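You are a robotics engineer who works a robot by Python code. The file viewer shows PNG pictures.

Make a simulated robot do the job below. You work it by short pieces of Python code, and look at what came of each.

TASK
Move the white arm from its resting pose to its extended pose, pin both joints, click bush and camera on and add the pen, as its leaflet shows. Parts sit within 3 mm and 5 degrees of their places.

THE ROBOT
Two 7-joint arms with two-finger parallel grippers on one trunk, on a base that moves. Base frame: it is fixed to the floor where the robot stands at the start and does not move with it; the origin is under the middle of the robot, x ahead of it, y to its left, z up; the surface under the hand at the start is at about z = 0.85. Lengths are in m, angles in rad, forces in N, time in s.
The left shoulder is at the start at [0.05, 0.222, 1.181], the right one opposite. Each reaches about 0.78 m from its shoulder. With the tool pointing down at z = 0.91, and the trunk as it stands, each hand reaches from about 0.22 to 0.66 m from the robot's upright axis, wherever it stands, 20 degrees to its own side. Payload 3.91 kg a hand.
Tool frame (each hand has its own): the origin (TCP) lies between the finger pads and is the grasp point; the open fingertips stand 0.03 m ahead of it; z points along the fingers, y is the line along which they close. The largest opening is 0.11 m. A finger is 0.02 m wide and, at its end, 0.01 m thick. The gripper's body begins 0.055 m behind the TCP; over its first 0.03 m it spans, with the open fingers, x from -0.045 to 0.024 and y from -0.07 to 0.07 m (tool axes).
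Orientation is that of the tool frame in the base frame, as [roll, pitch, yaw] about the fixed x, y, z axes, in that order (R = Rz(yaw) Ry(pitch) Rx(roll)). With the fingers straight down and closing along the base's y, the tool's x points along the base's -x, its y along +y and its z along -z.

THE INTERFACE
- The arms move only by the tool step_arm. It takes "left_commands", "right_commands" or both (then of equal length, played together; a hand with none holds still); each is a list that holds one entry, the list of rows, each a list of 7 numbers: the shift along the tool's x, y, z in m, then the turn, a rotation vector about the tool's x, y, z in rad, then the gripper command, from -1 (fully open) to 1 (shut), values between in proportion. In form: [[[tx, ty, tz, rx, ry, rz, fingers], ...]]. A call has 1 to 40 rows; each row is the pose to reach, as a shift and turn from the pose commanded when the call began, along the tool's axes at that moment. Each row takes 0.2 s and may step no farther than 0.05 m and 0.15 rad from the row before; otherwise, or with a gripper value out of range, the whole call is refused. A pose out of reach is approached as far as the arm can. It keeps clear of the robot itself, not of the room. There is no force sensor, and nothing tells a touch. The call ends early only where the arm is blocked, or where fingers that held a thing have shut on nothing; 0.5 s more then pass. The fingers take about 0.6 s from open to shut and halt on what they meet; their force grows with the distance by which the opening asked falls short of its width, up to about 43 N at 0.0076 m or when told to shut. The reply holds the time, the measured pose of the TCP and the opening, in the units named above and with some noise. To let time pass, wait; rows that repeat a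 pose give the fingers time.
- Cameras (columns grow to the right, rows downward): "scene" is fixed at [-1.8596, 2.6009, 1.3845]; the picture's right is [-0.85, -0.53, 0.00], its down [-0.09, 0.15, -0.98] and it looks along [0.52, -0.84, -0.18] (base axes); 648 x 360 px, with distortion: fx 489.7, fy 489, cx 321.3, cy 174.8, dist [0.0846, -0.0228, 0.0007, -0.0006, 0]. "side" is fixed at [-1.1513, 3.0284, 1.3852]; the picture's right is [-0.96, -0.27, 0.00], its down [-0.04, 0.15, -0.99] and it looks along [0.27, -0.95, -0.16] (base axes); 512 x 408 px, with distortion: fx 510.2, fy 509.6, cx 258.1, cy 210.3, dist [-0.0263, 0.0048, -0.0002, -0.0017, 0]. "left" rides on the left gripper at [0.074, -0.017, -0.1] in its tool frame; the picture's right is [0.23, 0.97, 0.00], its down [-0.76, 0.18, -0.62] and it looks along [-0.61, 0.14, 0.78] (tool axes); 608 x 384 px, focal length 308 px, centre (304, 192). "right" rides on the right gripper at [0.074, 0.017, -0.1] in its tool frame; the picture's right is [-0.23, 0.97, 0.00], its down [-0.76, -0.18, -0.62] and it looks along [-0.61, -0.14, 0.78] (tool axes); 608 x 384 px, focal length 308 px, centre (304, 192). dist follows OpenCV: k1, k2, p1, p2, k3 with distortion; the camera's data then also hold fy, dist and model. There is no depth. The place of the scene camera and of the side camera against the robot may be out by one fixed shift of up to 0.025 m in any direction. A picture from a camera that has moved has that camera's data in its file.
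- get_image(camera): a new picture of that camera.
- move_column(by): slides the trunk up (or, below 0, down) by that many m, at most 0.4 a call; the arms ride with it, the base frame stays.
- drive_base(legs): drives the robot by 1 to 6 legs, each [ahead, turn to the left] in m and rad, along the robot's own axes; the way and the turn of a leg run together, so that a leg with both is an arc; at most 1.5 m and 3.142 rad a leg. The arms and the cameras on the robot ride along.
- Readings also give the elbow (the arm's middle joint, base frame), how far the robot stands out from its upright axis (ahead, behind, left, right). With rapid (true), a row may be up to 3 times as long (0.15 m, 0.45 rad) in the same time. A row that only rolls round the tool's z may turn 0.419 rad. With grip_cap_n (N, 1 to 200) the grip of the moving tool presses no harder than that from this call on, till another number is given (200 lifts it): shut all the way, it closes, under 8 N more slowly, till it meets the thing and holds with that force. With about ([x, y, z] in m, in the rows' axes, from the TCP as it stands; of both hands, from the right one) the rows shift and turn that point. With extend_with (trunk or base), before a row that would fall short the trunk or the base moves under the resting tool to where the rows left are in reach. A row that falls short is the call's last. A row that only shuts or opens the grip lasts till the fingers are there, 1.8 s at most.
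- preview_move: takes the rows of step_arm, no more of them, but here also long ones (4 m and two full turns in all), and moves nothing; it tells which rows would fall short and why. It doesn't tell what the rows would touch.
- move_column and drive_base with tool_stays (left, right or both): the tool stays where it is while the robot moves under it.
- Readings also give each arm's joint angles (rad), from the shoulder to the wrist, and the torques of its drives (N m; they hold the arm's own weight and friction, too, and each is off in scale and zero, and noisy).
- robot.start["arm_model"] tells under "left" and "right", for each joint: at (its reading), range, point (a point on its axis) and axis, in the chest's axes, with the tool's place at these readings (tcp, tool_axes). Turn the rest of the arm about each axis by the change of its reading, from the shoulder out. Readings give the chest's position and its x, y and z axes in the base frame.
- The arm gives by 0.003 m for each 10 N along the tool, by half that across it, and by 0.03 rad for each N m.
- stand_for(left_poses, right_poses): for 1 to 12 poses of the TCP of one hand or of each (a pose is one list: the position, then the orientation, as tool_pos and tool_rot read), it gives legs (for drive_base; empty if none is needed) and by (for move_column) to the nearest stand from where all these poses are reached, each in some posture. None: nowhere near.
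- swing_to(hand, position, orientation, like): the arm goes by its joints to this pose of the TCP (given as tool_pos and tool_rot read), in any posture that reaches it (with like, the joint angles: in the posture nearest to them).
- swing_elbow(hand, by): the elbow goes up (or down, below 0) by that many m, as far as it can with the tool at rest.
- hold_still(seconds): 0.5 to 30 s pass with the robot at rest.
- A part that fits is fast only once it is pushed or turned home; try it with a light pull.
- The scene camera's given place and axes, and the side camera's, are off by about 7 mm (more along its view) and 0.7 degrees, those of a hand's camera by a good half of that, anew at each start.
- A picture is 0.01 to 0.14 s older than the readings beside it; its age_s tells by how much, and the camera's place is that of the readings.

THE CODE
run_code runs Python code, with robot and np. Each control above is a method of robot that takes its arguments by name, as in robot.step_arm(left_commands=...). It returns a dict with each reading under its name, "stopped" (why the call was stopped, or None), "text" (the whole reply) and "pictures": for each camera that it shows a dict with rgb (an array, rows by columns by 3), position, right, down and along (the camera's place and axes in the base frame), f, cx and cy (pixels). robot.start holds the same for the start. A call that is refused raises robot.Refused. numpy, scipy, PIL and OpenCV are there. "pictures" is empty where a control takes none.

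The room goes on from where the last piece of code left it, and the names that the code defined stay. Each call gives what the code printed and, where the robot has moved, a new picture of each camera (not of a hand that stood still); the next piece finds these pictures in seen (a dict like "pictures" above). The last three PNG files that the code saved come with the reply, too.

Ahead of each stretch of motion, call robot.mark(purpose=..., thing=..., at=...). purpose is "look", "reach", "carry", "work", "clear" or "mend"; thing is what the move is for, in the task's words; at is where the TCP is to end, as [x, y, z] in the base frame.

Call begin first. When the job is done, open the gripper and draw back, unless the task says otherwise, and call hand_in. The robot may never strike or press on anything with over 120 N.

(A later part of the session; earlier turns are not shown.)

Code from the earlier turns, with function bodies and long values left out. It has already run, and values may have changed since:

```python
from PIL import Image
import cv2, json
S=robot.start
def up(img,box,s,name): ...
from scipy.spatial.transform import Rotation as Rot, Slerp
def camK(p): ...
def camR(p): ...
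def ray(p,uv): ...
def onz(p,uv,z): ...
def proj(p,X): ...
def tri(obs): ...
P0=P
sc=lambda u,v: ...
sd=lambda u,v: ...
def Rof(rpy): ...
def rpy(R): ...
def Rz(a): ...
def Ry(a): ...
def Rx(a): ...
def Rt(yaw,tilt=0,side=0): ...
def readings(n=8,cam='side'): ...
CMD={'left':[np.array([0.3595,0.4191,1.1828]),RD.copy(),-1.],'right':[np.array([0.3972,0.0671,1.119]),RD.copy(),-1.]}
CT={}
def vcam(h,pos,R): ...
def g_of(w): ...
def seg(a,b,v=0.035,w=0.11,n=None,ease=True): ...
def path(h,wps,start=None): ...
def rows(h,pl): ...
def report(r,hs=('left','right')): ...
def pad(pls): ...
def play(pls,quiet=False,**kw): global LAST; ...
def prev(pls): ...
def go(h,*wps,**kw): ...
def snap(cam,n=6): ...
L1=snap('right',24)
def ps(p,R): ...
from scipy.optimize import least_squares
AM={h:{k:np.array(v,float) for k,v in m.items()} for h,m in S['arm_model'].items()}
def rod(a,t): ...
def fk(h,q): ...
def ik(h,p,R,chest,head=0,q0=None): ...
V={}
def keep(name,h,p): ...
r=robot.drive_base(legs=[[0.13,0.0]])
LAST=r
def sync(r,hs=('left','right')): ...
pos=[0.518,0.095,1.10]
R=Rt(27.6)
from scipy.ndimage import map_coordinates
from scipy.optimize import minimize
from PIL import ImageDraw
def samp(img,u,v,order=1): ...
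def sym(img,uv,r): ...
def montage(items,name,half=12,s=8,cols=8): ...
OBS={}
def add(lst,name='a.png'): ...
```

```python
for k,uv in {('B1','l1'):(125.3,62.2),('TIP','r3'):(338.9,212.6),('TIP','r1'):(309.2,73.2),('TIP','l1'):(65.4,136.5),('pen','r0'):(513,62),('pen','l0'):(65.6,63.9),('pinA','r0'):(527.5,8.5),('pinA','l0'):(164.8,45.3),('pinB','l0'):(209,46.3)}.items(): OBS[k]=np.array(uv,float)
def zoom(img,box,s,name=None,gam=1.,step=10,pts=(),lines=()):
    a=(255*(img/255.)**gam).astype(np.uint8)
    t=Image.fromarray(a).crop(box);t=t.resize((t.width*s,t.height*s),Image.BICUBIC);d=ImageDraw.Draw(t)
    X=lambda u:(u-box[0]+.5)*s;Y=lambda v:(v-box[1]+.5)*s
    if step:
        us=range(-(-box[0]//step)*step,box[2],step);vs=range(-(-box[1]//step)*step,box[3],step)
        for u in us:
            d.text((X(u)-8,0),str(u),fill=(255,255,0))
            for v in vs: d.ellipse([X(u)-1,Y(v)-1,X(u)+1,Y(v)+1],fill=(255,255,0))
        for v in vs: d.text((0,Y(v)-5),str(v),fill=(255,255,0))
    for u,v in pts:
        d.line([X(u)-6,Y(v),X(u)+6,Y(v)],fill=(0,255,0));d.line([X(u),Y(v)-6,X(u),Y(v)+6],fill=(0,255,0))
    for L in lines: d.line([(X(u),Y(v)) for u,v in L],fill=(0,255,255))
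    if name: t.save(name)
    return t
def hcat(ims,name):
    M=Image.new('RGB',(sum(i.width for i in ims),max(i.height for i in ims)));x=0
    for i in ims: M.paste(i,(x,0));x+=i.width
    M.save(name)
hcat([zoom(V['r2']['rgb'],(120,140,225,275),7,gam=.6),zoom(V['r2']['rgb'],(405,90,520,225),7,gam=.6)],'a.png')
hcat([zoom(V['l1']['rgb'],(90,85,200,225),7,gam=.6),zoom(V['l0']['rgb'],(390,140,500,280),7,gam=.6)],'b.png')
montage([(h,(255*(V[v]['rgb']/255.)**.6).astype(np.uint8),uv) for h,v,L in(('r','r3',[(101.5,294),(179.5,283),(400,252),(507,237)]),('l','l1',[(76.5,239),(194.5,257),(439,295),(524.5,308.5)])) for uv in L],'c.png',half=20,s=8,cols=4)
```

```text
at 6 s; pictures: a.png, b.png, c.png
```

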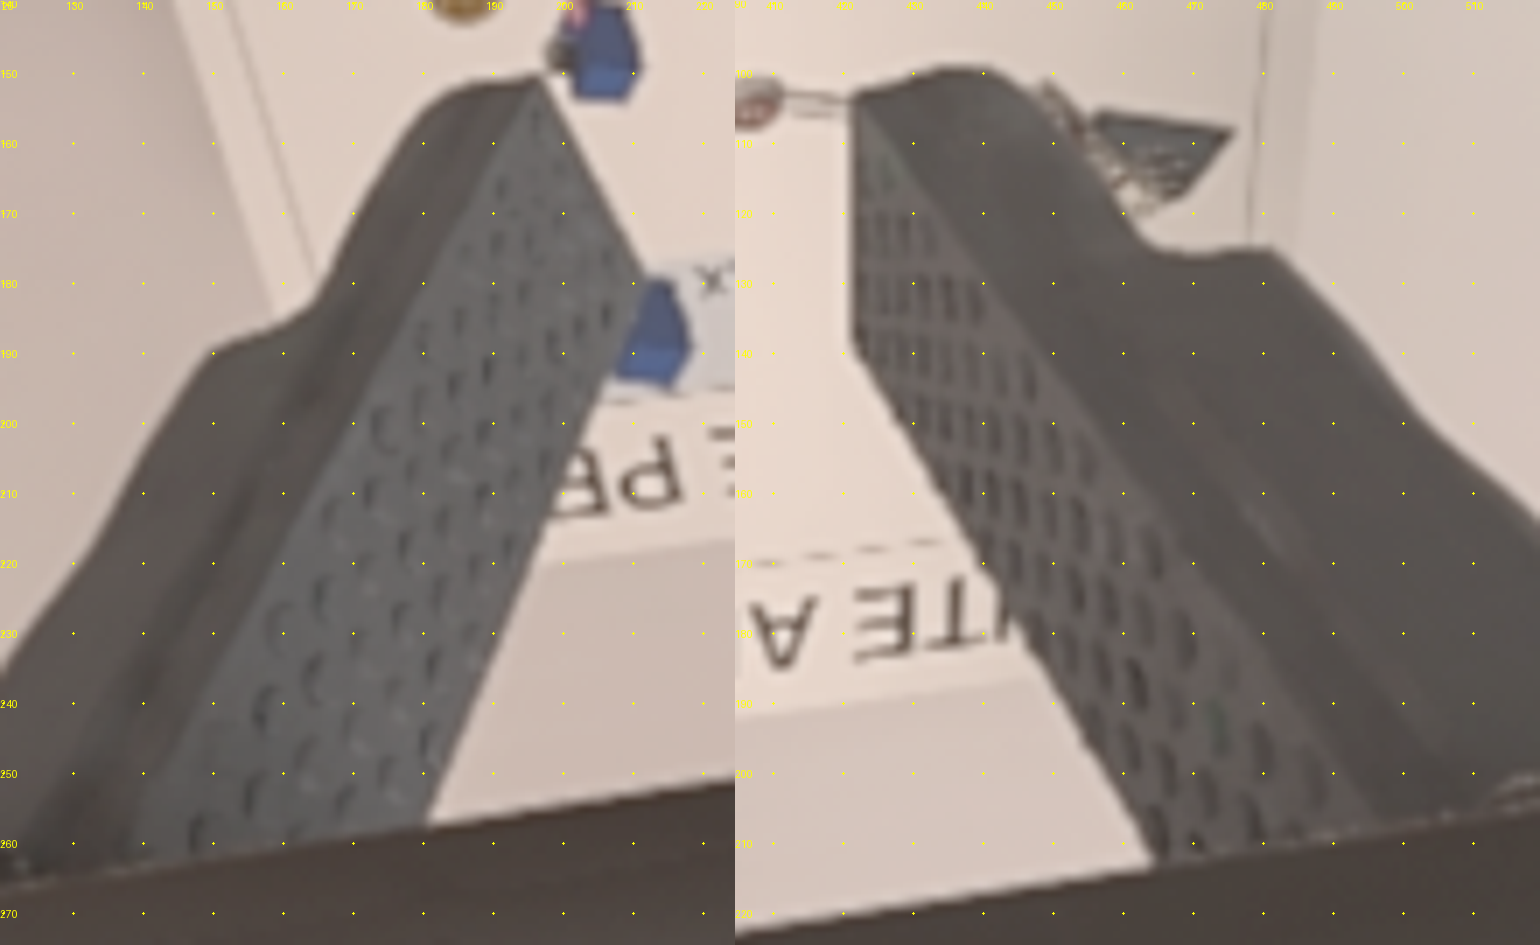

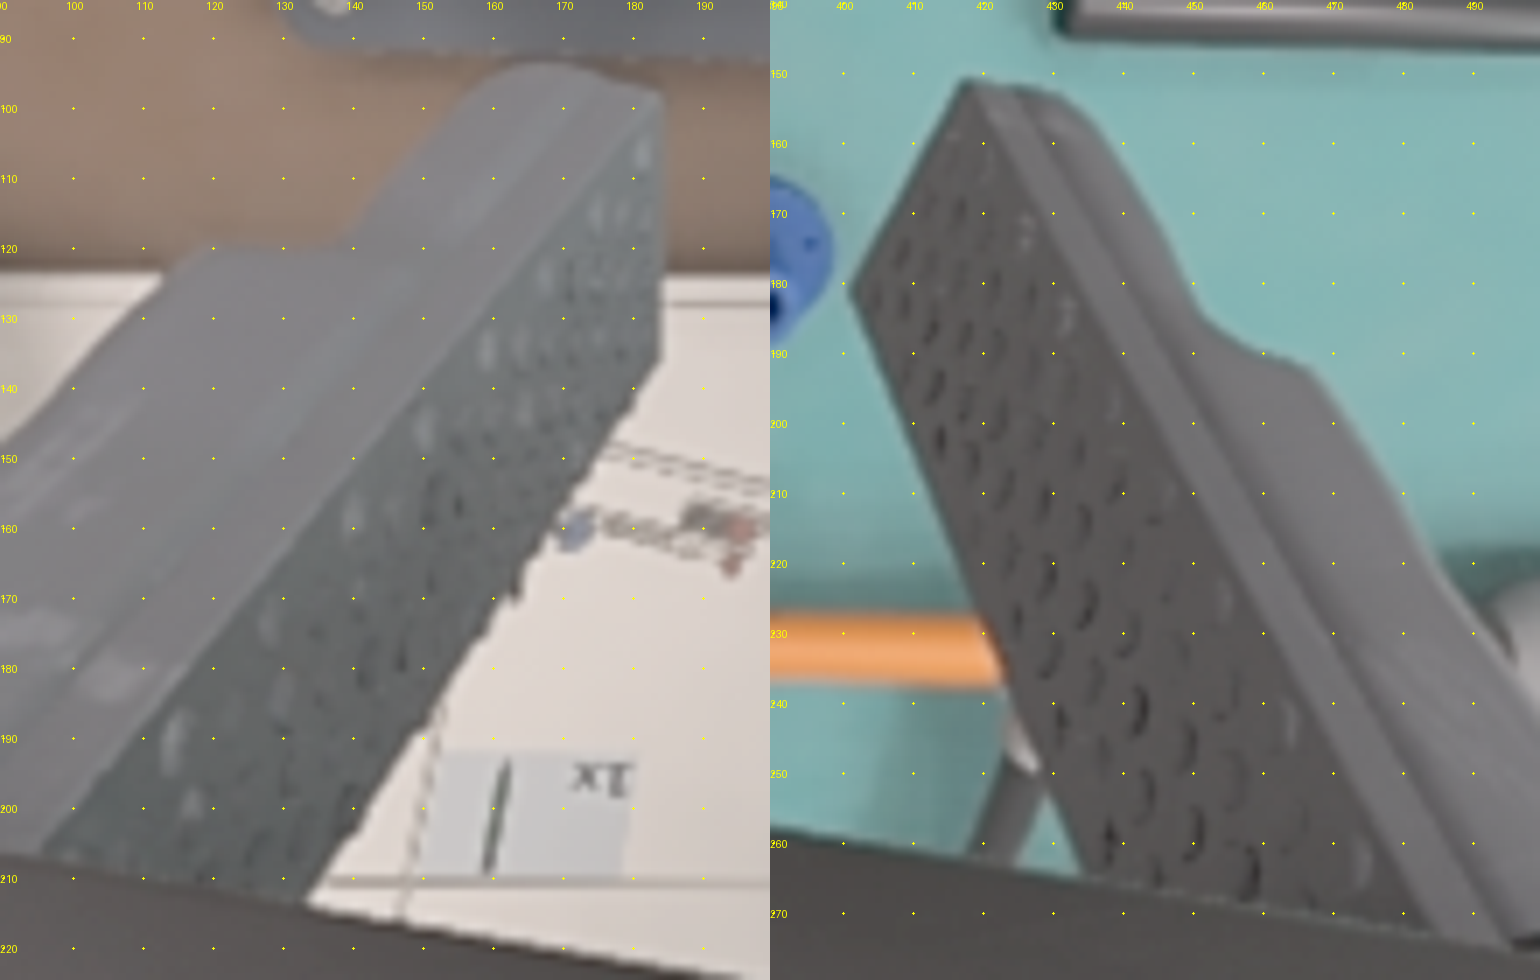

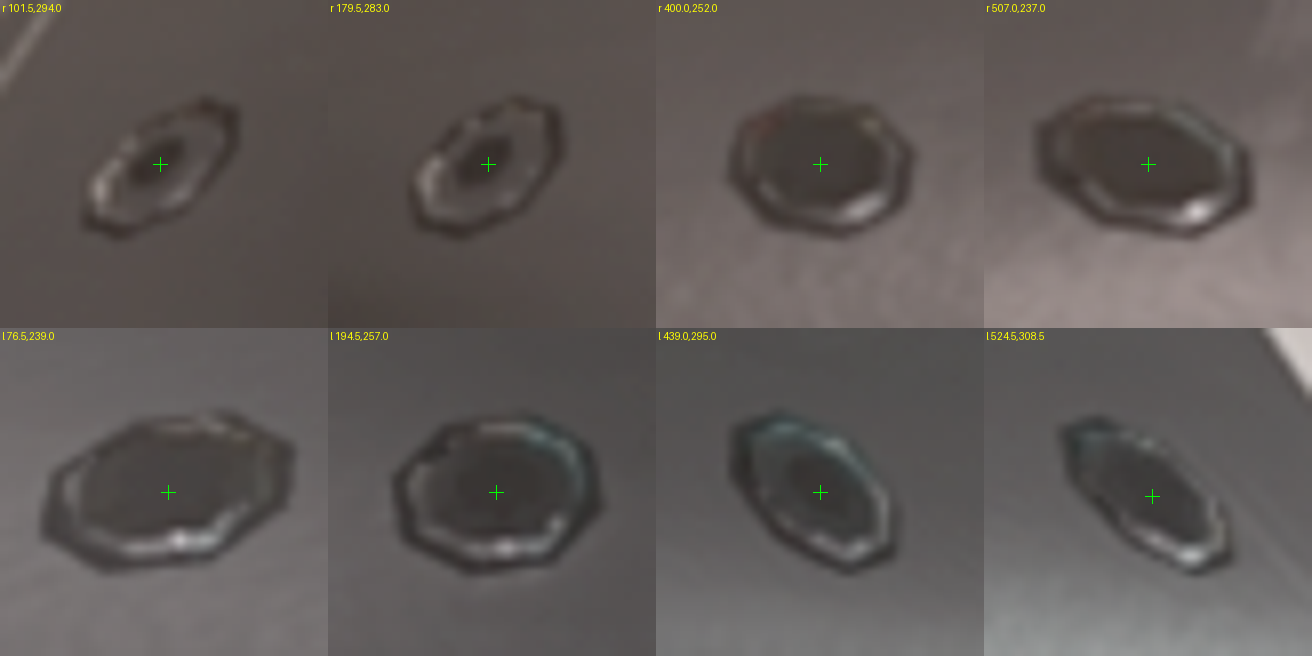

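```python
TF={'right':dict(c=[(196.7,150.2),(212,179.7),(421,102.6),(421,138.6)],e=[(137,262),(180.3,257.5),(496.5,208),(464.5,213)],b=[(101.5,294.5),(179.3,283.3),(400.2,252.2),(506.5,237.2)]),
    'left':dict(c=[(184.3,97.5),(184.3,135.6),(417,150.3),(400.5,181)],e=[(95,206),(133,213.5),(485,273),(434.3,264.5)],b=[(76.5,239),(194.5,257.3),(438.3,295),(523.8,308.4)])}
def orth(R): u,_,v=np.linalg.svd(R);return u@v
for h in('left','right'):
    R=Rof(S[h+'_tool_rot']);CT[h]=(R.T@(P0[h]['position']-S[h+'_tool_pos']),orth(R.T@camR(P0[h])));print(h,CT[h][0],CT[h][1].T.ravel())
R=Rof(LAST['right_tool_rot']);print(R.T@(V['r3']['position']-LAST['right_tool_pos']),(R.T@camR(V['r3'])).T.ravel())
def rv(x): return cv2.Rodrigues(np.array(x,float))[0]
def pj(o,R,X):
    c=(np.asarray(X)-o)@R;return c[...,:2]/c[...,2:]*307.7+[303.5,191.5]
ST={v:0 for v in V}   # white arm state per view
def dirv(a): return np.array([np.cos(a),np.sin(a),0.])
def model(x,st):
    sx,sy,hd,L1_,L2_,d1,d2,z1,z2,zb1,zb2,zt=x['arm'];a1,a2=x['st%d'%st];s=np.array([sx,sy,0.]);Z=np.array([0,0,1.])
    u0,u1,u2=dirv(hd),dirv(hd+a1),dirv(hd+a1+a2);e=s+L1_*u1
    return dict(Sh=s+z1*Z,H1=s+d1*u1+z1*Z,B1=s+d1*u0+zb1*Z,B2=e-d2*u1+zb2*Z,E=e+z2*Z,H2=e-d2*u2+z2*Z,TIP=e+L2_*u2+z2*Z,T=s+(L1_+L2_)*u0+zt*Z)
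X={'arm':np.array([.56,.273,-1.36,.2,.185,.05,.05,.905,.96,.89,.945,.88]),'st0':np.array([-.55,2.4]),'left':np.zeros(6),'right':np.zeros(6),
   'fin':np.array([.01,.055,.03,0]),'bolt':np.array([.024,-.06,.02,.05])}
def toolpose(v):
    p=V[v];h=p['hand'];R=orth(camR(p))@CT[h][1].T;return p['position']-R@CT[h][0],R
def heye(x,h): return CT[h][0]+x[h][:3],CT[h][1]@rv(x[h][3:])
TP={}
def vpose(x,v):
    if v not in TP: TP[v]=toolpose(v)
    t,R=TP[v];d=x.get('v'+v,np.zeros(6));return t+d[:3],rv(d[3:])@R
def campose(x,v):
    t,R=vpose(x,v);o,C=heye(x,V[v]['hand']);return t+R@o,R@C
MP=('Sh','H1','B1','B2','E','H2','TIP','T')
SIG={};EXTRA=[]
def resid(x,det=False):
    out=[];D={}
    for h in('left','right'):
        out+=[x[h][:3]/.003,x[h][3:]/.008];o,C=heye(x,h);hw,hy,zt,xc=x['fin']
        cs=np.array([[xc+hw,-hy,zt],[xc-hw,-hy,zt],[xc+hw,hy,zt],[xc-hw,hy,zt]]);a=pj(o,C,cs);b=pj(o,C,cs-[0,0,.06])
        D[h+'c']=a-TF[h]['c'];out.append(D[h+'c'].ravel()/.4)
        d=(b-a)/np.linalg.norm(b-a,axis=1)[:,None];w=np.array(TF[h]['e'])-a;D[h+'e']=d[:,0]*w[:,1]-d[:,1]*w[:,0];out.append(D[h+'e']/[1.5,.7,1.5,.7])
        bx,bz,y1,y2=x['bolt'];D[h+'b']=pj(o,C,[[bx,y,bz] for y in(-y2,-y1,y1,y2)])-TF[h]['b'];out.append(D[h+'b'].ravel()/.5)
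    out.append((x['fin']-[.01,.055,.03,0])/[.001,.0005,.001,.0003])
    cp={}
    for v in {k[1] for k in OBS}: cp[v]=campose(x,v);out.append(x['v'+v]/np.array([.0007]*3+[.0015]*3))
    ms={s:model(x,s) for s in {ST[v] for v in cp}}
    for (pt,v),uv in OBS.items():
        e=pj(*cp[v],ms[ST[v]][pt] if pt in MP else x['p'+pt])-uv;D[(pt,v)]=e;out.append(e/SIG.get((pt,v),.3))
    for f in EXTRA: out.append(np.atleast_1d(f(x)))
    return D if det else np.concatenate(out)
def cam(v):
    o,C=campose(X,v);return dict(position=o,right=C[:,0],down=C[:,1],along=C[:,2],f=307.7,cx=303.5,cy=191.5,rgb=V[v]['rgb'])
def BA(verbose=True):
    global X,COV,KEYS,unpack,XV
    for pt,v in OBS:
        X.setdefault('v'+v,np.zeros(6))
        if pt not in MP and 'p'+pt not in X:
            ob=[(cam(b),uv) for (a,b),uv in OBS.items() if a==pt]
            X['p'+pt]=tri(ob)[0] if len(ob)>1 else onz(*ob[0],.87)
    KEYS=list(X);ix=np.cumsum([0]+[len(X[k]) for k in KEYS])
    unpack=lambda z:{k:z[ix[i]:ix[i+1]] for i,k in enumerate(KEYS)}
    z0=np.concatenate([X[k] for k in KEYS])
    s=least_squares(lambda z:np.r_[resid(unpack(z)),(z-z0)*1.],z0,loss='soft_l1',f_scale=2,x_scale='jac',max_nfev=40)
    X=unpack(s.x);XV=s.x;COV=np.linalg.inv(s.jac.T@s.jac);sd=unpack(np.sqrt(np.diag(COV)))
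    print('cost',round(2*s.cost,1),'dof',len(s.fun)-2*len(z0))
    if verbose:
        for k in KEYS:
            if verbose is True or k in verbose: print(k,X[k],'+-',sd[k])
    print({k:np.round(e,1).tolist() for k,e in resid(X,True).items() if np.abs(e).max()>.7})
EXTRA[:]=[lambda x:np.array([x['ps%d'%i][2]-x['ps1'][2] for i in(2,3,4)])/.0001,lambda x:(x['ppinA'][2]-x['ppinB'][2])/.0001,
  lambda x:np.array([(x['ps1']-x['ps2'])@dirv(x['arm'][2]),(x['ps4']-x['ps3'])@dirv(x['arm'][2]),(x['ps2']-x['ps3'])@dirv(x['arm'][2]+np.pi/2),(x['ps1']-x['ps4'])@dirv(x['arm'][2]+np.pi/2),((x['ps1']+x['ps2'])/2-[*x['arm'][:2],0])@dirv(x['arm'][2]+np.pi/2)])/.0001]
BA();print(model(X,0))
```

```text
left [ 0.0745 -0.0173 -0.0992] [ 0.2276  0.9737 -0.0018 -0.7621  0.177  -0.6228 -0.6061  0.1431  0.7824]
right [ 0.0725  0.0186 -0.0993] [-0.2269  0.9739 -0.0024 -0.76   -0.1786 -0.6249 -0.6091 -0.14    0.7807]
[ 0.0732  0.0178 -0.0998] [-0.2255  0.9742 -0.0013 -0.7606 -0.1768 -0.6248 -0.6089 -0.1399  0.7808]
cost 32.1 dof 74
arm [ 0.5648  0.2644 -1.3593  0.2008  0.1904  0.0502  0.0523  0.9054  0.9544  0.8903  0.9411  0.8664] +- [0.0011 0.0006 0.0018 0.0006 0.0007 0.0004 0.0003 0.0014 0.0012 0.0014 0.0013 0.0015]
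st0 [-0.6083  2.4427] +- [0.0027 0.0024]
left [-0.0033  0.0019  0.0009  0.0014 -0.0034 -0.0116] +- [0.0006 0.0003 0.001  0.0023 0.0016 0.001 ]
right [ 0.0025 -0.0014 -0.0036 -0.0001 -0.0103 -0.0039] +- [0.0006 0.0003 0.001  0.0023 0.0017 0.0011]
fin [ 0.0094  0.0547  0.0305 -0.    ] +- [0.0001 0.0004 0.0009 0.0003]
bolt [ 0.0227 -0.0613  0.0248  0.0451] +- [0.0005 0.0009 0.0003 0.0005]
vr0 [ 0.0002 -0.      0.0004  0.0002 -0.0009  0.0003] +- [0.0005 0.0005 0.0005 0.0012 0.0013 0.0012]
vr3 [ 0.0001 -0.0003  0.0002  0.0007 -0.0001 -0.0005] +- [0.0005 0.0005 0.0005 0.0013 0.0014 0.0012]
vl0 [-0.0004  0.0002 -0.0006  0.0008  0.0013 -0.0003] +- [0.0006 0.0006 0.0007 0.0013 0.0014 0.0013]
vl1 [ 0.0001 -0.0001 -0.0002  0.      0.0001 -0.    ] +- [0.0006 0.0006 0.0006 0.0013 0.0013 0.0014]
vr1 [ 0.      0.0002  0.0002  0.0002 -0.0002  0.0002] +- [0.0007 0.0006 0.0006 0.0015 0.0014 0.0014]
ps1 [0.5161 0.3086 0.8554] +- [0.001  0.0006 0.0015]
ps2 [0.591  0.3247 0.8554] +- [0.0012 0.0006 0.0015]
ps3 [0.6155 0.2106 0.8554] +- [0.0012 0.0006 0.0015]
ps4 [0.5406 0.1945 0.8554] +- [0.001  0.0005 0.0015]
ppen [0.4184 0.2118 0.9934] +- [0.0008 0.0005 0.0012]
ppinA [0.4105 0.2669 0.9024] +- [0.0008 0.0005 0.0014]
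ppinB [0.3995 0.3162 0.9024] +- [0.0009 0.0006 0.0014]
{'lefte': [0.5, 0.3, -0.9, -0.1]}
{'Sh': array([0.5648, 0.2644, 0.9054]), 'H1': array([0.5454, 0.2181, 0.9054]), 'B1': array([0.5753, 0.2153, 0.8903]), 'B2': array([0.5074, 0.1274, 0.9411]), 'E': array([0.4872, 0.0792, 0.9544]), 'H2': array([0.4406, 0.0553, 0.9544]), 'TIP': array([0.6565, 0.1663, 0.9544]), 'T': array([ 0.6469, -0.1181,  0.8664])}
at 6 s; pictures: none, as the robot has not moved
```

```python
for h,sg in(('left',-1),('right',1)):
    a=np.arcsin(.2275)*sg;t=np.arccos(.7817)
    rt=np.array([-np.sin(a),np.cos(a),0]);al=np.array([-np.cos(a)*np.sin(t),-np.sin(a)*np.sin(t),np.cos(t)])
    CT[h]=(np.array([.0738,.0173*sg,-.0998]),np.array([rt,np.cross(al,rt),al]).T)
TP.clear()
def fuse(v,r):
    t,R=toolpose(v);h=V[v]['hand']
    TP[v]=((t+r[h+'_tool_pos'])/2,Rot.from_matrix([R,Rof(r[h+'_tool_rot'])]).mean().as_matrix())
    return np.round((t-r[h+'_tool_pos'])*1e3,1),np.round(Rot.from_matrix(R@Rof(r[h+'_tool_rot']).T).as_rotvec()*1e3,1)
print(fuse('r0',S),fuse('l0',S),fuse('r3',LAST),fuse('l1',LAST))
PRE={'r0','l0','r1'};X['odo']=np.zeros(3);EXTRA.append(lambda x:x['odo']/[.002,.002,.004])
def vpose(x,v):
    if v not in TP: TP[v]=toolpose(v)
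    t,R=TP[v];d=x.get('v'+v,np.zeros(6))
    if v in PRE: Q=rv([0,0,x['odo'][2]]);t=Q@t+[*x['odo'][:2],0];R=Q@R
    return t+d[:3],rv(d[3:])@R
BA(('arm','st0','left','right','odo'));M0=model(X,0);print(M0)
def grip_pose(a1,a2,s=0.095):
    sx,sy,hd,L1_=X['arm'][:4]
    return np.array([sx,sy,X['arm'][8]+0.014])+L1_*dirv(hd+a1)+s*dirv(hd+a1+a2),Rt(np.degrees(hd+a1+a2))
gp,gR=grip_pose(*X['st0']);print(gp)
pl=path('right',[dict(p=gp+[0,0,.035],R=gR,g=g_of(.05)),dict(p=gp,v=.015)])
unf=[]
for i in range(1,31):
    t=i/30;s=.3*t+.7*(3*t*t-2*t**3);unf.append([*grip_pose(X['st0'][0]*(1-s**1.4),X['st0'][1]*(1-s)),1.])
print(prev({'right':pl+unf}))
```

```text
(array([ 1.5,  1.5, -0.4]), array([ 2. , -2.1,  0.6])) (array([-0.9,  0.1, -0.7]), array([1.5, 1.5, 0.1])) (array([0.3, 1. , 0.1]), array([ 1.6, -1. ,  2.1])) (array([-3.9,  0.7,  1.2]), array([ 2.1,  0.4, -1.7]))
cost 25.3 dof 74
arm [ 0.564   0.2653 -1.3582  0.1998  0.1895  0.0499  0.052   0.9077  0.9563  0.8926  0.9433  0.8682] +- [0.0011 0.0007 0.0019 0.0007 0.0008 0.0004 0.0003 0.0014 0.0013 0.0015 0.0014 0.0016]
st0 [-0.6085  2.4433] +- [0.0027 0.0025]
left [-0.0022  0.0018  0.0006  0.0025 -0.0022 -0.0108] +- [0.0006 0.0003 0.001  0.0023 0.0016 0.001 ]
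right [ 0.0016 -0.0001 -0.0041 -0.0009 -0.0079 -0.0033] +- [0.0006 0.0003 0.001  0.0022 0.0017 0.0011]
odo [0.0006 0.0003 0.0001] +- [0.0009 0.0011 0.0017]
{'lefte': [0.5, 0.2, -0.9, -0.1]}
{'Sh': array([0.564 , 0.2653, 0.9077]), 'H1': array([0.5447, 0.2193, 0.9077]), 'B1': array([0.5745, 0.2165, 0.8926]), 'B2': array([0.507 , 0.129 , 0.9433]), 'E': array([0.4869, 0.081 , 0.9563]), 'H2': array([0.4407, 0.0571, 0.9563]), 'TIP': array([0.6553, 0.1679, 0.9563]), 'T': array([ 0.6461, -0.1152,  0.8682])}
[0.5713 0.1245 0.9703]
every row is in reach
at 6 s; pictures: scene, side
```

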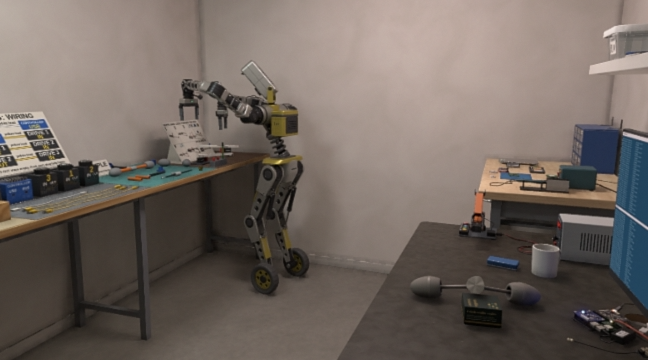

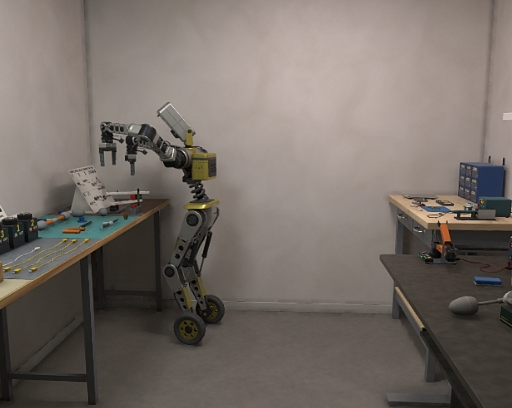

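```python
robot.mark(purpose='reach',thing='white arm',at=gp.tolist())
play({'right':pl})
def view(v,h,st=None,n=8):
    keep(v,h,snap(h,n));ST[v]=STN if st is None else st;print(v,'fuse',fuse(v,LAST),TP[v][0]);return V[v]
STN=0
view('r4','right');view('l2','left')
print(LAST['left_tool_pos'],V['l2']['position'],V['l1']['position'])
for pt,r_ in(('H1',11),('Sh',9),('s2',4.5)): print(pt,OBS[(pt,'l1')],sym(V['l2']['rgb'],OBS[(pt,'l1')],r_))
c=cam('r4');u2=dirv(X['arm'][2]+X['st0'].sum());n2=np.cross([0,0,1],u2)
zoom(V['r4']['rgb'],(180,0,440,260),4,'a.png',step=20,lines=[proj(c,[M0['E']+u2*.03+n2*k,M0['TIP']+n2*k]) for k in(-.012,0,.012)]);
```

```text
right pos [0.5714, 0.122, 0.9714] err mm [ 0.1 -2.5  1.1] rot err deg [0.   0.07 0.12] w 0.0496
   q [1.55, -0.187, -1.616, 1.086, -1.571, 1.527, -2.344] tq [13.09, -0.84, 4.78, -0.91, -0.15, -0.18, -0.1] elbow [0.469, -0.1471, 1.1734]
  stopped: None t 8.5 chest [0.1311, -0.0001, 1.181]
r4 fuse (array([ 0.2,  1.3, -0.9]), array([-4. , -0.1, -0.6])) [0.5715 0.1226 0.971 ]
l2 fuse (array([-2.8,  0. ,  1.8]), array([ 2.5, -0. , -0.7])) [0.4885 0.4199 1.1828]
[0.4899, 0.4199, 1.1819] [0.4133 0.4024 1.2835] [0.4123 0.4032 1.2829]
H1 [118.5824  39.5807] [118.53    38.9741]
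Sh [161.7568  67.3904] [161.524   66.9002]
s2 [220.8054  85.866 ] [220.9732  85.1184]
at 8 s; pictures: scene, right, side, a.png
```

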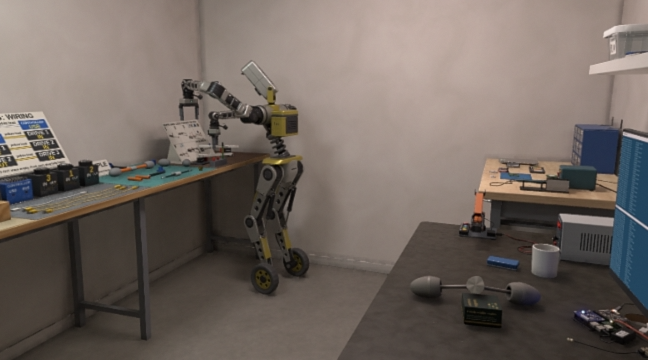

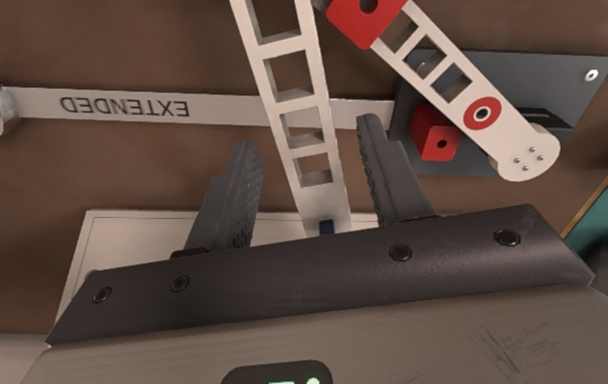

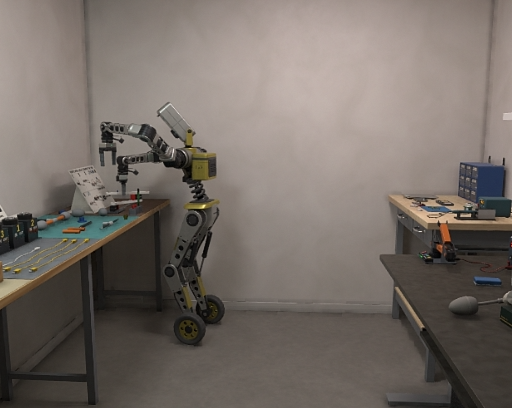

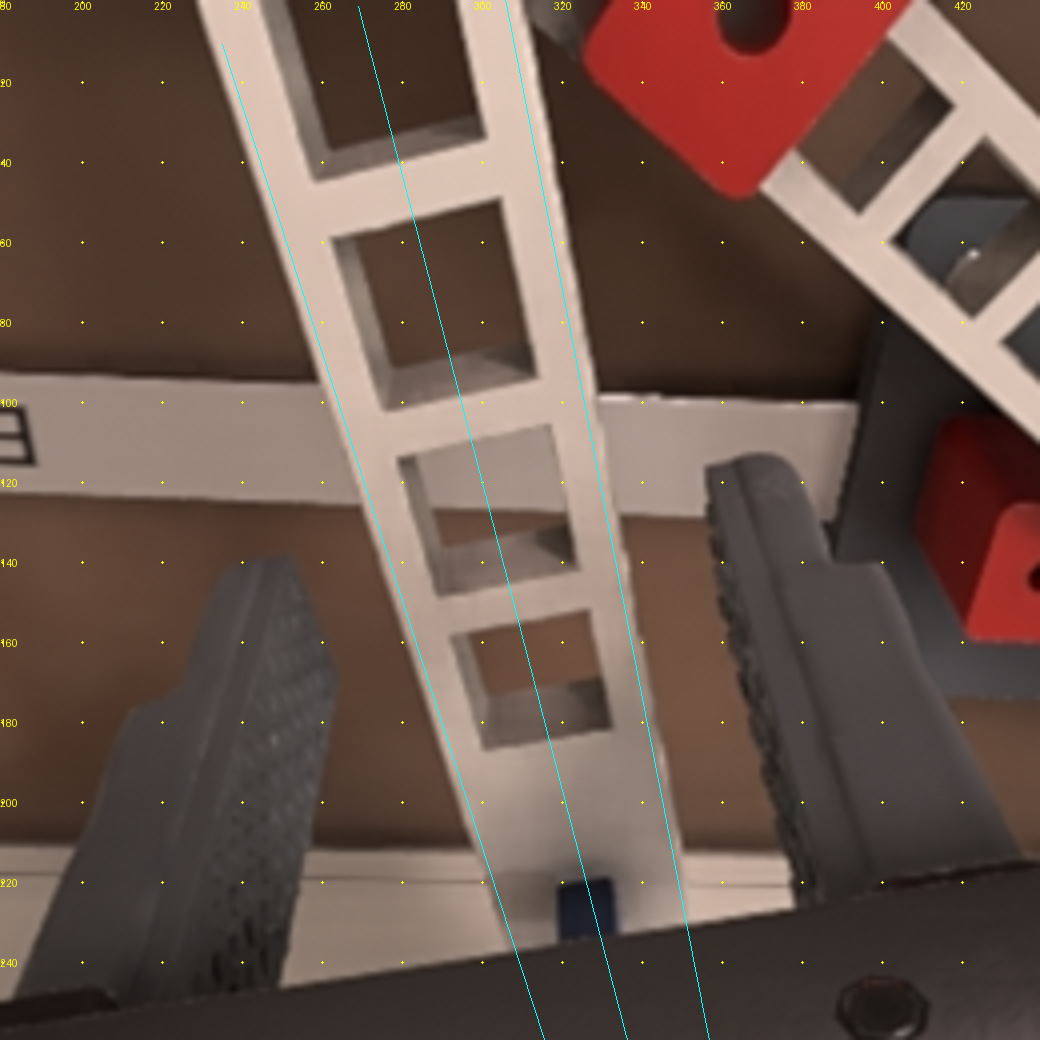

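```python
def pred(pt,v): return proj(cam(v),model(X,ST[v])[pt] if pt in MP else X['p'+pt])
print({p:pred(p,'r4') for p in('H1','Sh','B1','s1','s3')})
add([('H1','r4',(481.5,113),18),('Sh','r4',(527,158.3),16),('B1','r4',(441,143.7),7),('s1','r4',(591,75),7)])
BA(('arm','st0','left','right','odo','vr4'));M0=model(X,0)
t,R=vpose(X,'r4');print('tool est',t,'cmd',CMD['right'][0],'want',grip_pose(*X['st0'])[0],np.degrees(Rot.from_matrix(R@grip_pose(*X['st0'])[1].T).as_rotvec()))
print('fk',fk('right',LAST['right_joint angles'])[0]+LAST['chest position'],LAST['chest axes'],LAST['robot x, y, heading'])
```

```text
{'H1': array([481.6573, 112.8616]), 'Sh': array([527.9201, 157.4947]), 'B1': array([441.6382, 142.8582]), 's1': array([591.3678,  74.0377]), 's3': array([397.7089, 161.8219])}
cost 34.0 dof 82
arm [ 0.5642  0.2652 -1.3588  0.1998  0.1895  0.0499  0.052   0.9078  0.9564  0.8926  0.9433  0.8683] +- [0.0008 0.0006 0.0018 0.0006 0.0007 0.0003 0.0002 0.0013 0.0012 0.0013 0.0013 0.0015]
st0 [-0.6089  2.4437] +- [0.0021 0.0022]
left [-0.0021  0.0018  0.0007  0.0021 -0.0022 -0.0108] +- [0.0006 0.0003 0.001  0.002  0.0016 0.001 ]
right [ 0.0016 -0.0001 -0.0041 -0.0012 -0.0081 -0.0035] +- [0.0006 0.0003 0.001  0.002  0.0016 0.0011]
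odo [ 0.0006  0.0006 -0.0003] +- [0.0009 0.0011 0.0017]
vr4 [-0.0001 -0.     -0.0002 -0.0004 -0.      0.0008] +- [0.0005 0.0006 0.0006 0.0014 0.0014 0.0014]
{'lefte': [0.5, 0.3, -0.9, -0.1], ('Sh', 'r4'): [0.2, -0.8]}
tool est [0.5714 0.1226 0.9708] cmd [0.5713 0.1245 0.9703] want [0.5714 0.1245 0.9704] [-0.1358  0.063   0.1776]
fk [0.5733 0.1212 0.9709] [[1.0, 0.0014, -0.0001], [-0.0014, 1.0, 0.0], [0.0001, 0.0, 1.0]] [0.1272, 0.0024, 0.004]
at 8 s; pictures: a.png
```

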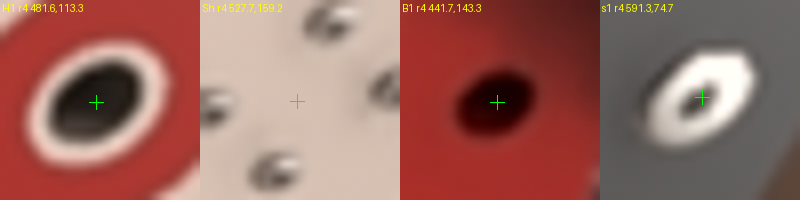

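```python
SIG[('Sh','r4')]=.6
CMD['right'][0]=CMD['right'][0]+[0,-.001,0]
robot.mark(purpose='work',thing='white arm',at=grip_pose(0,0,.0942)[0].tolist())
p_,R_=grip_pose(*X['st0'],.0942)
go('right',dict(p=p_,g=g_of(.028),n=2),dict(g=1.,n=1),dict(n=1))
if 0.02<LAST['right_width']<0.03:
    unf=[]
    for i in range(1,31):
        t=i/30;s=.3*t+.7*(3*t*t-2*t**3);unf.append([*grip_pose(X['st0'][0]*(1-s**1.4),X['st0'][1]*(1-s),.0942),1.])
    play({'right':unf})
STN=1;X['st1']=np.zeros(2)
view('r5','right');view('l3','left')
zoom(V['l3']['rgb'],(0,0,240,130),6,'a.png',step=20,pts=[pred(p,'l3') for p in('Sh','H1','H2')]);
```

```text
right pos [0.5704, 0.1229, 0.9711] err mm [-0.3 -1.2  0.7] rot err deg [0.   0.07 0.12] w 0.0255
   q [1.55, -0.192, -1.616, 1.084, -1.571, 1.527, -2.344] tq [13.31, -1.49, 5.13, -0.2, 0.14, -0.21, -0.11] elbow [0.4702, -0.1436, 1.1728]
  stopped: None t 9.9 chest [0.1311, -0.0002, 1.181]
right pos [0.628, -0.0233, 0.9707] err mm [ 1.9 -1.1  0.3] rot err deg [0.09 0.11 0.24] w 0.0255
   q [1.555, 0.223, -1.616, 1.302, -1.569, 1.522, -0.705] tq [16.03, -1.36, 7.05, 0.09, 0.18, -0.77, 0.1] elbow [0.4709, -0.2648, 1.1749]
  stopped: None t 16.1 chest [0.1312, -0.0005, 1.181]
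r5 fuse (array([-2.2,  0.5, -0.4]), array([-0.6,  1.5, -1.9])) [ 0.6269 -0.023   0.9705]
l3 fuse (array([-2.7, -0. ,  1.8]), array([ 2.8,  0.1, -0.7])) [0.4886 0.4196 1.1829]
at 16 s; pictures: scene, right, side, a.png
```

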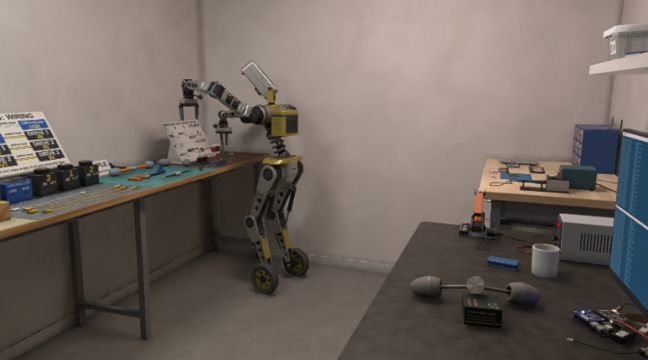

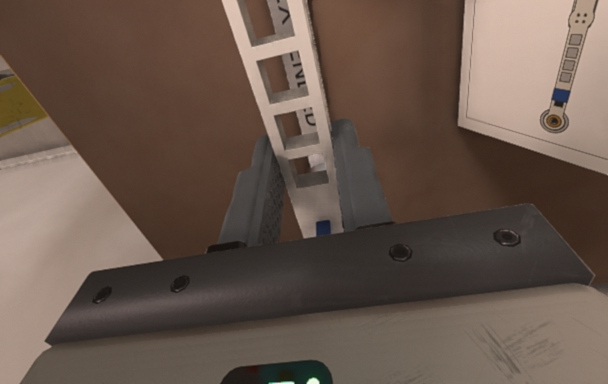

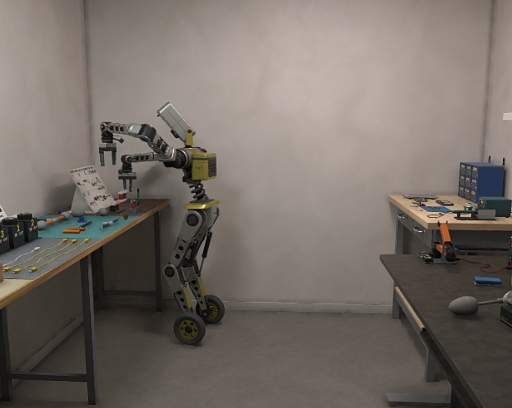

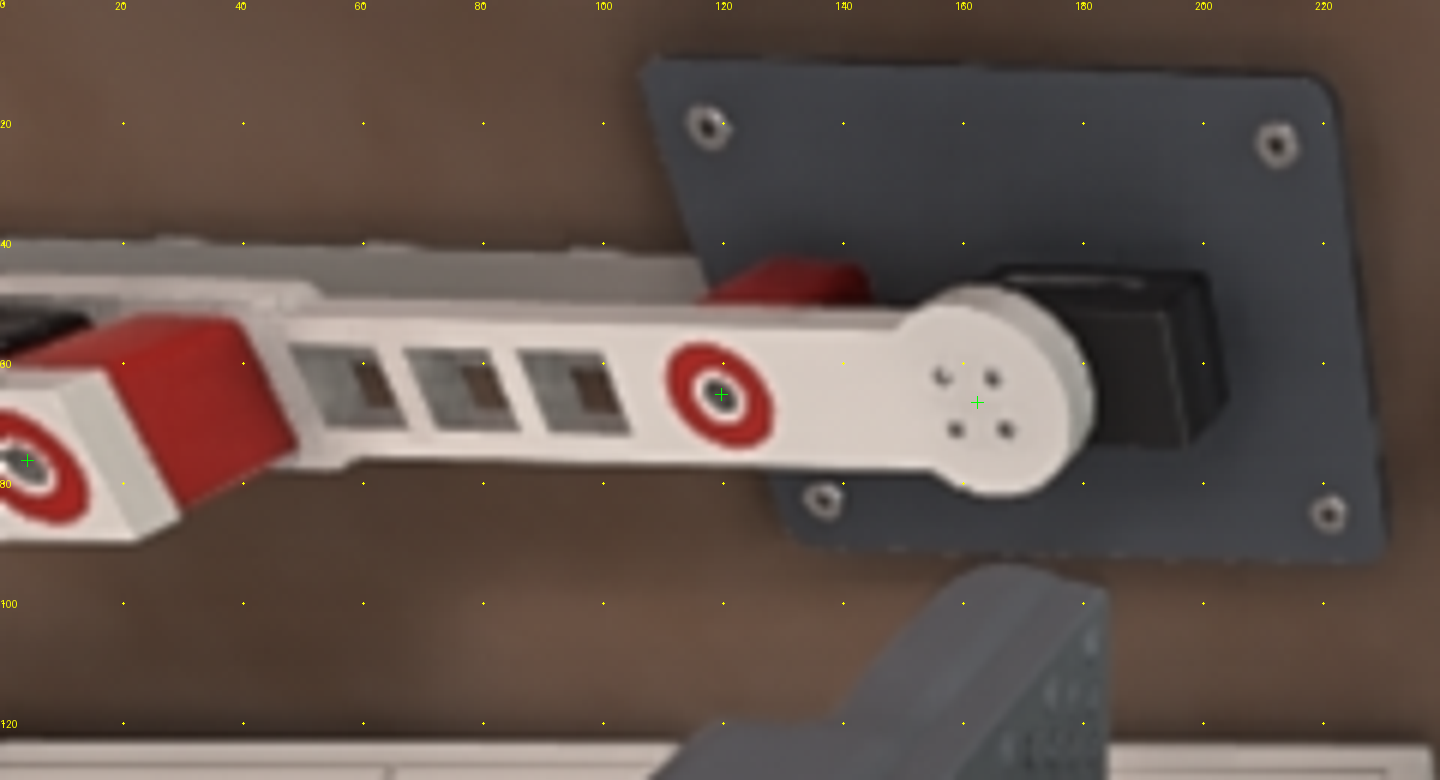

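```python
M1=model(X,1)
def ikz(h,p,R,ez,q0):
    m=AM[h];ch=np.array(LAST['chest position']);lo,hi=m['range'][:,0]+.02,m['range'][:,1]-.02
    def f(q):
        a,b,pt=fk(h,q);return np.r_[a+ch-p,0.2*Rot.from_matrix(b@R.T).as_rotvec(),0.03*(pt[3][2]+ch[2]-ez),0.0002*(q-q0)]
    s=least_squares(f,np.clip(q0,lo+.01,hi-.01),bounds=(lo,hi));return np.round(s.x,3),round(np.linalg.norm(s.fun[:6]),4),np.round(fk(h,s.x)[2][3]+ch,3)
QG=np.array([1.4,1.2,-1.4,2.3,1.6,-1.6,1.])
for pos,yaw in(([0.42,0.27,1.13],-25),([0.42,0.26,1.13],-30),([0.41,0.29,1.13],-35)):
    R=Rt(yaw);c=vcam('left',pos,R)
    print({k:np.round(proj(c,M1[k])).tolist() for k in('Sh','H1','H2','E')},np.round(proj(c,[X['ppinA'],X['ppinB'],X['ppen']])).tolist())
    print(ikz('left',pos,R,1.17,QG))
for z in(1.05,.99,.92): print(ikz('left',[.4,.317,z],Rt(-30),1.15,QG),ikz('left',[.41,.268,z],Rt(55),1.15,QG))
```

```text
{'Sh': [324.0, 168.0], 'H1': [288.0, 181.0], 'H2': [217.0, 229.0], 'E': [183.0, 241.0]} [[300.0, 36.0], [349.0, 11.0], [231.0, 89.0]]
(array([ 1.615,  1.242, -1.034,  2.282,  1.984, -1.987,  0.696]), np.float64(0.0), array([0.293, 0.498, 1.196]))
{'Sh': [342.0, 164.0], 'H1': [306.0, 180.0], 'H2': [239.0, 233.0], 'E': [207.0, 246.0]} [[309.0, 33.0], [358.0, 3.0], [245.0, 92.0]]
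(array([ 1.609,  1.204, -1.025,  2.288,  1.989, -1.987,  0.654]), np.float64(0.0), array([0.304, 0.493, 1.196]))
{'Sh': [331.0, 174.0], 'H1': [299.0, 191.0], 'H2': [238.0, 247.0], 'E': [209.0, 261.0]} [[284.0, 55.0], [327.0, 23.0], [221.0, 121.0]]
(array([ 1.627,  1.338, -1.039,  2.299,  1.997, -1.987,  0.444]), np.float64(0.0), array([0.266, 0.507, 1.196]))
(array([ 0.308,  1.439,  0.011,  2.414,  1.73 , -1.877,  0.364]), np.float64(0.0), array([0.212, 0.517, 1.15 ])) (array([ 1.094,  1.299, -0.784,  2.433,  1.739, -1.875,  2.071]), np.float64(0.0), array([0.271, 0.505, 1.15 ]))
(array([ 2.556,  1.613, -2.546,  2.441,  1.556, -1.604,  0.323]), np.float64(0.0001), array([0.194, 0.52 , 1.171])) (array([ 1.043,  1.361, -1.015,  2.461,  1.534, -1.676,  2.027]), np.float64(0.0), array([0.254, 0.509, 1.15 ]))
(array([-0.142,  1.487, -0.137,  2.402,  1.307, -1.447,  0.324]), np.float64(0.0), array([0.197, 0.518, 1.151])) (array([ 1.148,  1.363, -1.441,  2.421,  1.299, -1.45 ,  2.029]), np.float64(0.0), array([0.256, 0.509, 1.15 ]))
at 16 s; pictures: none, as the robot has not moved
```

```python
pos=[0.43,0.275,1.11];R=Rt(-27,8);c=vcam('left',pos,R)
print({k:np.round(proj(c,M1[k])).tolist() for k in('Sh','H1','H2','E')})
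q,e,el=ikz('left',pos,R,1.17,QG);print(q,e,el)
robot.mark(purpose='reach',thing='pin',at=pos)
LAST=robot.swing_to(hand='left',position=pos,orientation=[float(a) for a in rpy(R)],like=[float(a) for a in q])
CMD['left'][0]=np.array(pos);CMD['left'][1]=R;report(LAST)
view('l4','left')
zoom(V['l4']['rgb'],(140,60,420,240),5,'a.png',step=20,pts=[pred(p,'l4') for p in('Sh','H1','H2','E','s1','s2','s3','s4')]);
```

```text
{'Sh': [329.0, 143.0], 'H1': [291.0, 157.0], 'H2': [218.0, 208.0], 'E': [186.0, 219.0]}
[ 1.284  1.319 -0.74   2.353  1.846 -1.89   0.582] 0.0 [0.269 0.507 1.17 ]
left pos [0.4306, 0.2748, 1.1106] err mm [ 0.6 -0.2  0.6] rot err deg [-0.17 -0.   -0.16] w 0.11
   q [1.267, 1.3, -0.717, 2.346, 1.841, -1.904, 0.586] tq [6.28, 2.74, 3.21, -2.01, -0.05, 0.11, -0.02] elbow [0.2718, 0.5069, 1.1654]
right pos [0.6282, -0.0233, 0.9707] err mm [ 2.1 -1.1  0.3] rot err deg [-0.03  0.15  0.01] w 0.0255
   q [1.555, 0.223, -1.616, 1.302, -1.569, 1.522, -0.702] tq [16.05, -2.19, 6.76, 0.27, 0.16, -0.61, 0.01] elbow [0.4709, -0.2648, 1.1749]
  stopped: None t 19.2 chest [0.1312, -0.0004, 1.1805]
l4 fuse (array([-2.4, -0.1,  0.7]), array([3.1, 0.9, 0.1])) [0.4294 0.2748 1.1109]
at 19 s; pictures: scene, left, side, a.png
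```

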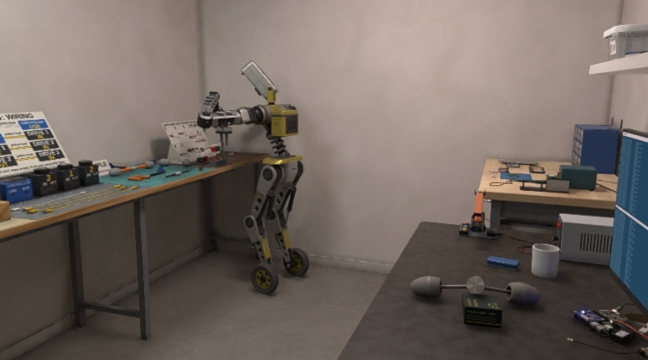

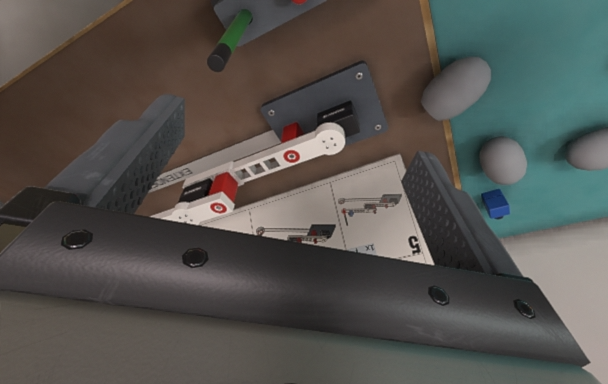

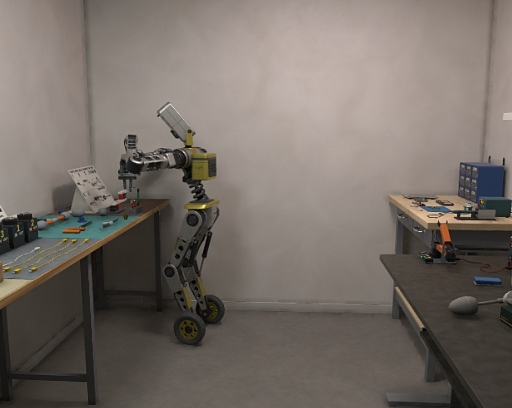

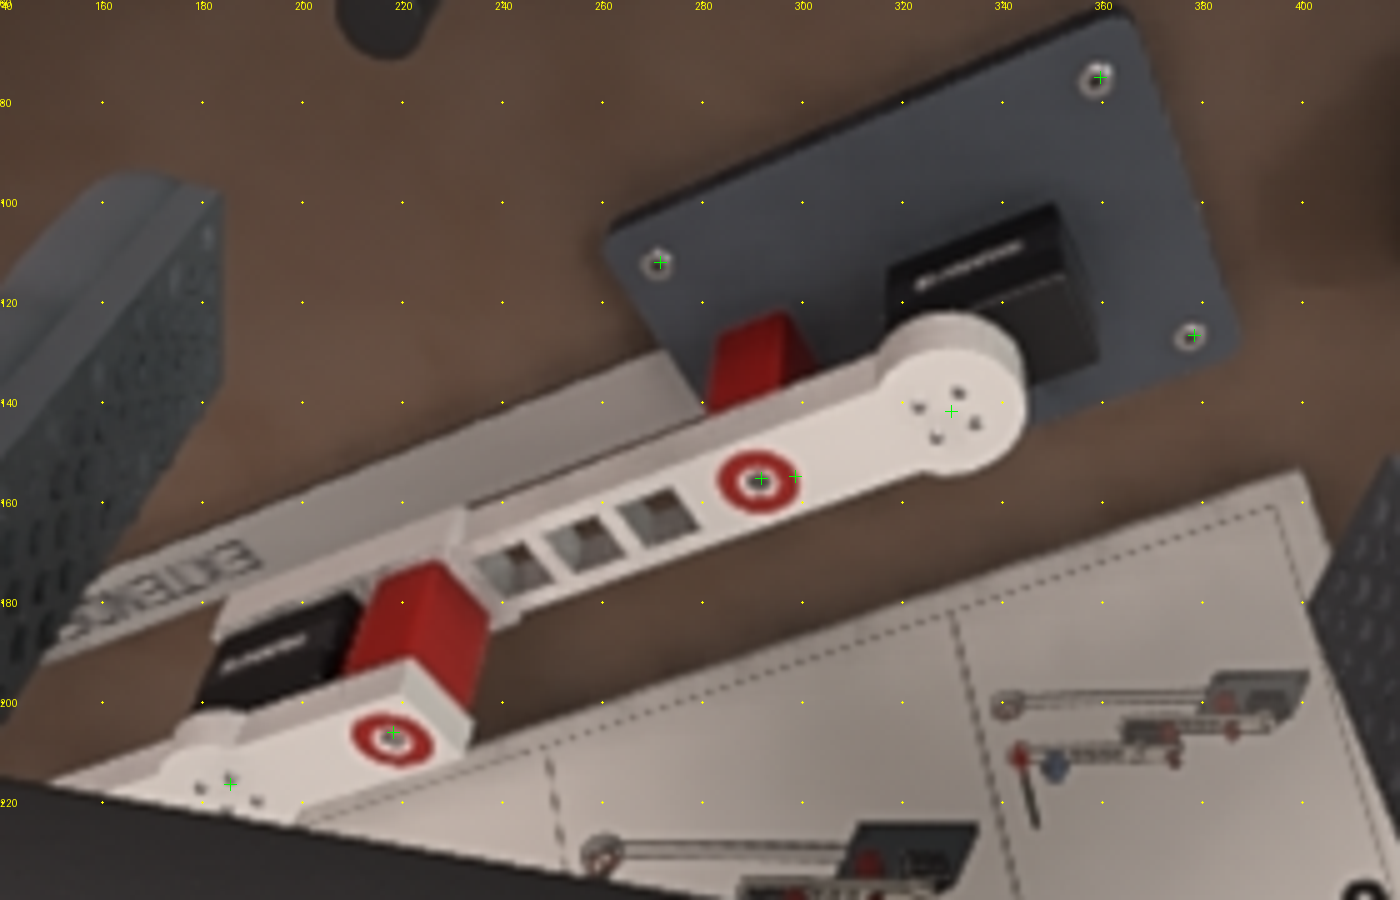

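```python
add([('s1','l4',(358.8,75.6),0),('s2','l4',(377.6,127),4),('s4','l4',(271,112.3),4),('Sh','l4',(329,142.7),8),('H1','l4',(291.2,155.8),9),('H2','l4',(218,207.3),8),('E','l4',(185.3,218.5),0),
     ('s1','l3',(212.3,23.4),5),('s2','l3',(221,85),4),('s3','l3',(136.8,82.6),4),('s4','l3',(117.6,20.6),5),('Sh','l3',(162,66.7),9),('H1','l3',(119.5,65.3),10),('H2','l3',(3.7,77),3.5),('pen','l4',(216,63),0)])
hcat([zoom(V['r4']['rgb'],(240,20,350,200),6),zoom(V['r5']['rgb'],(240,20,350,200),6)],'b.png')
```

```text
at 19 s; pictures: a.png, b.png
```

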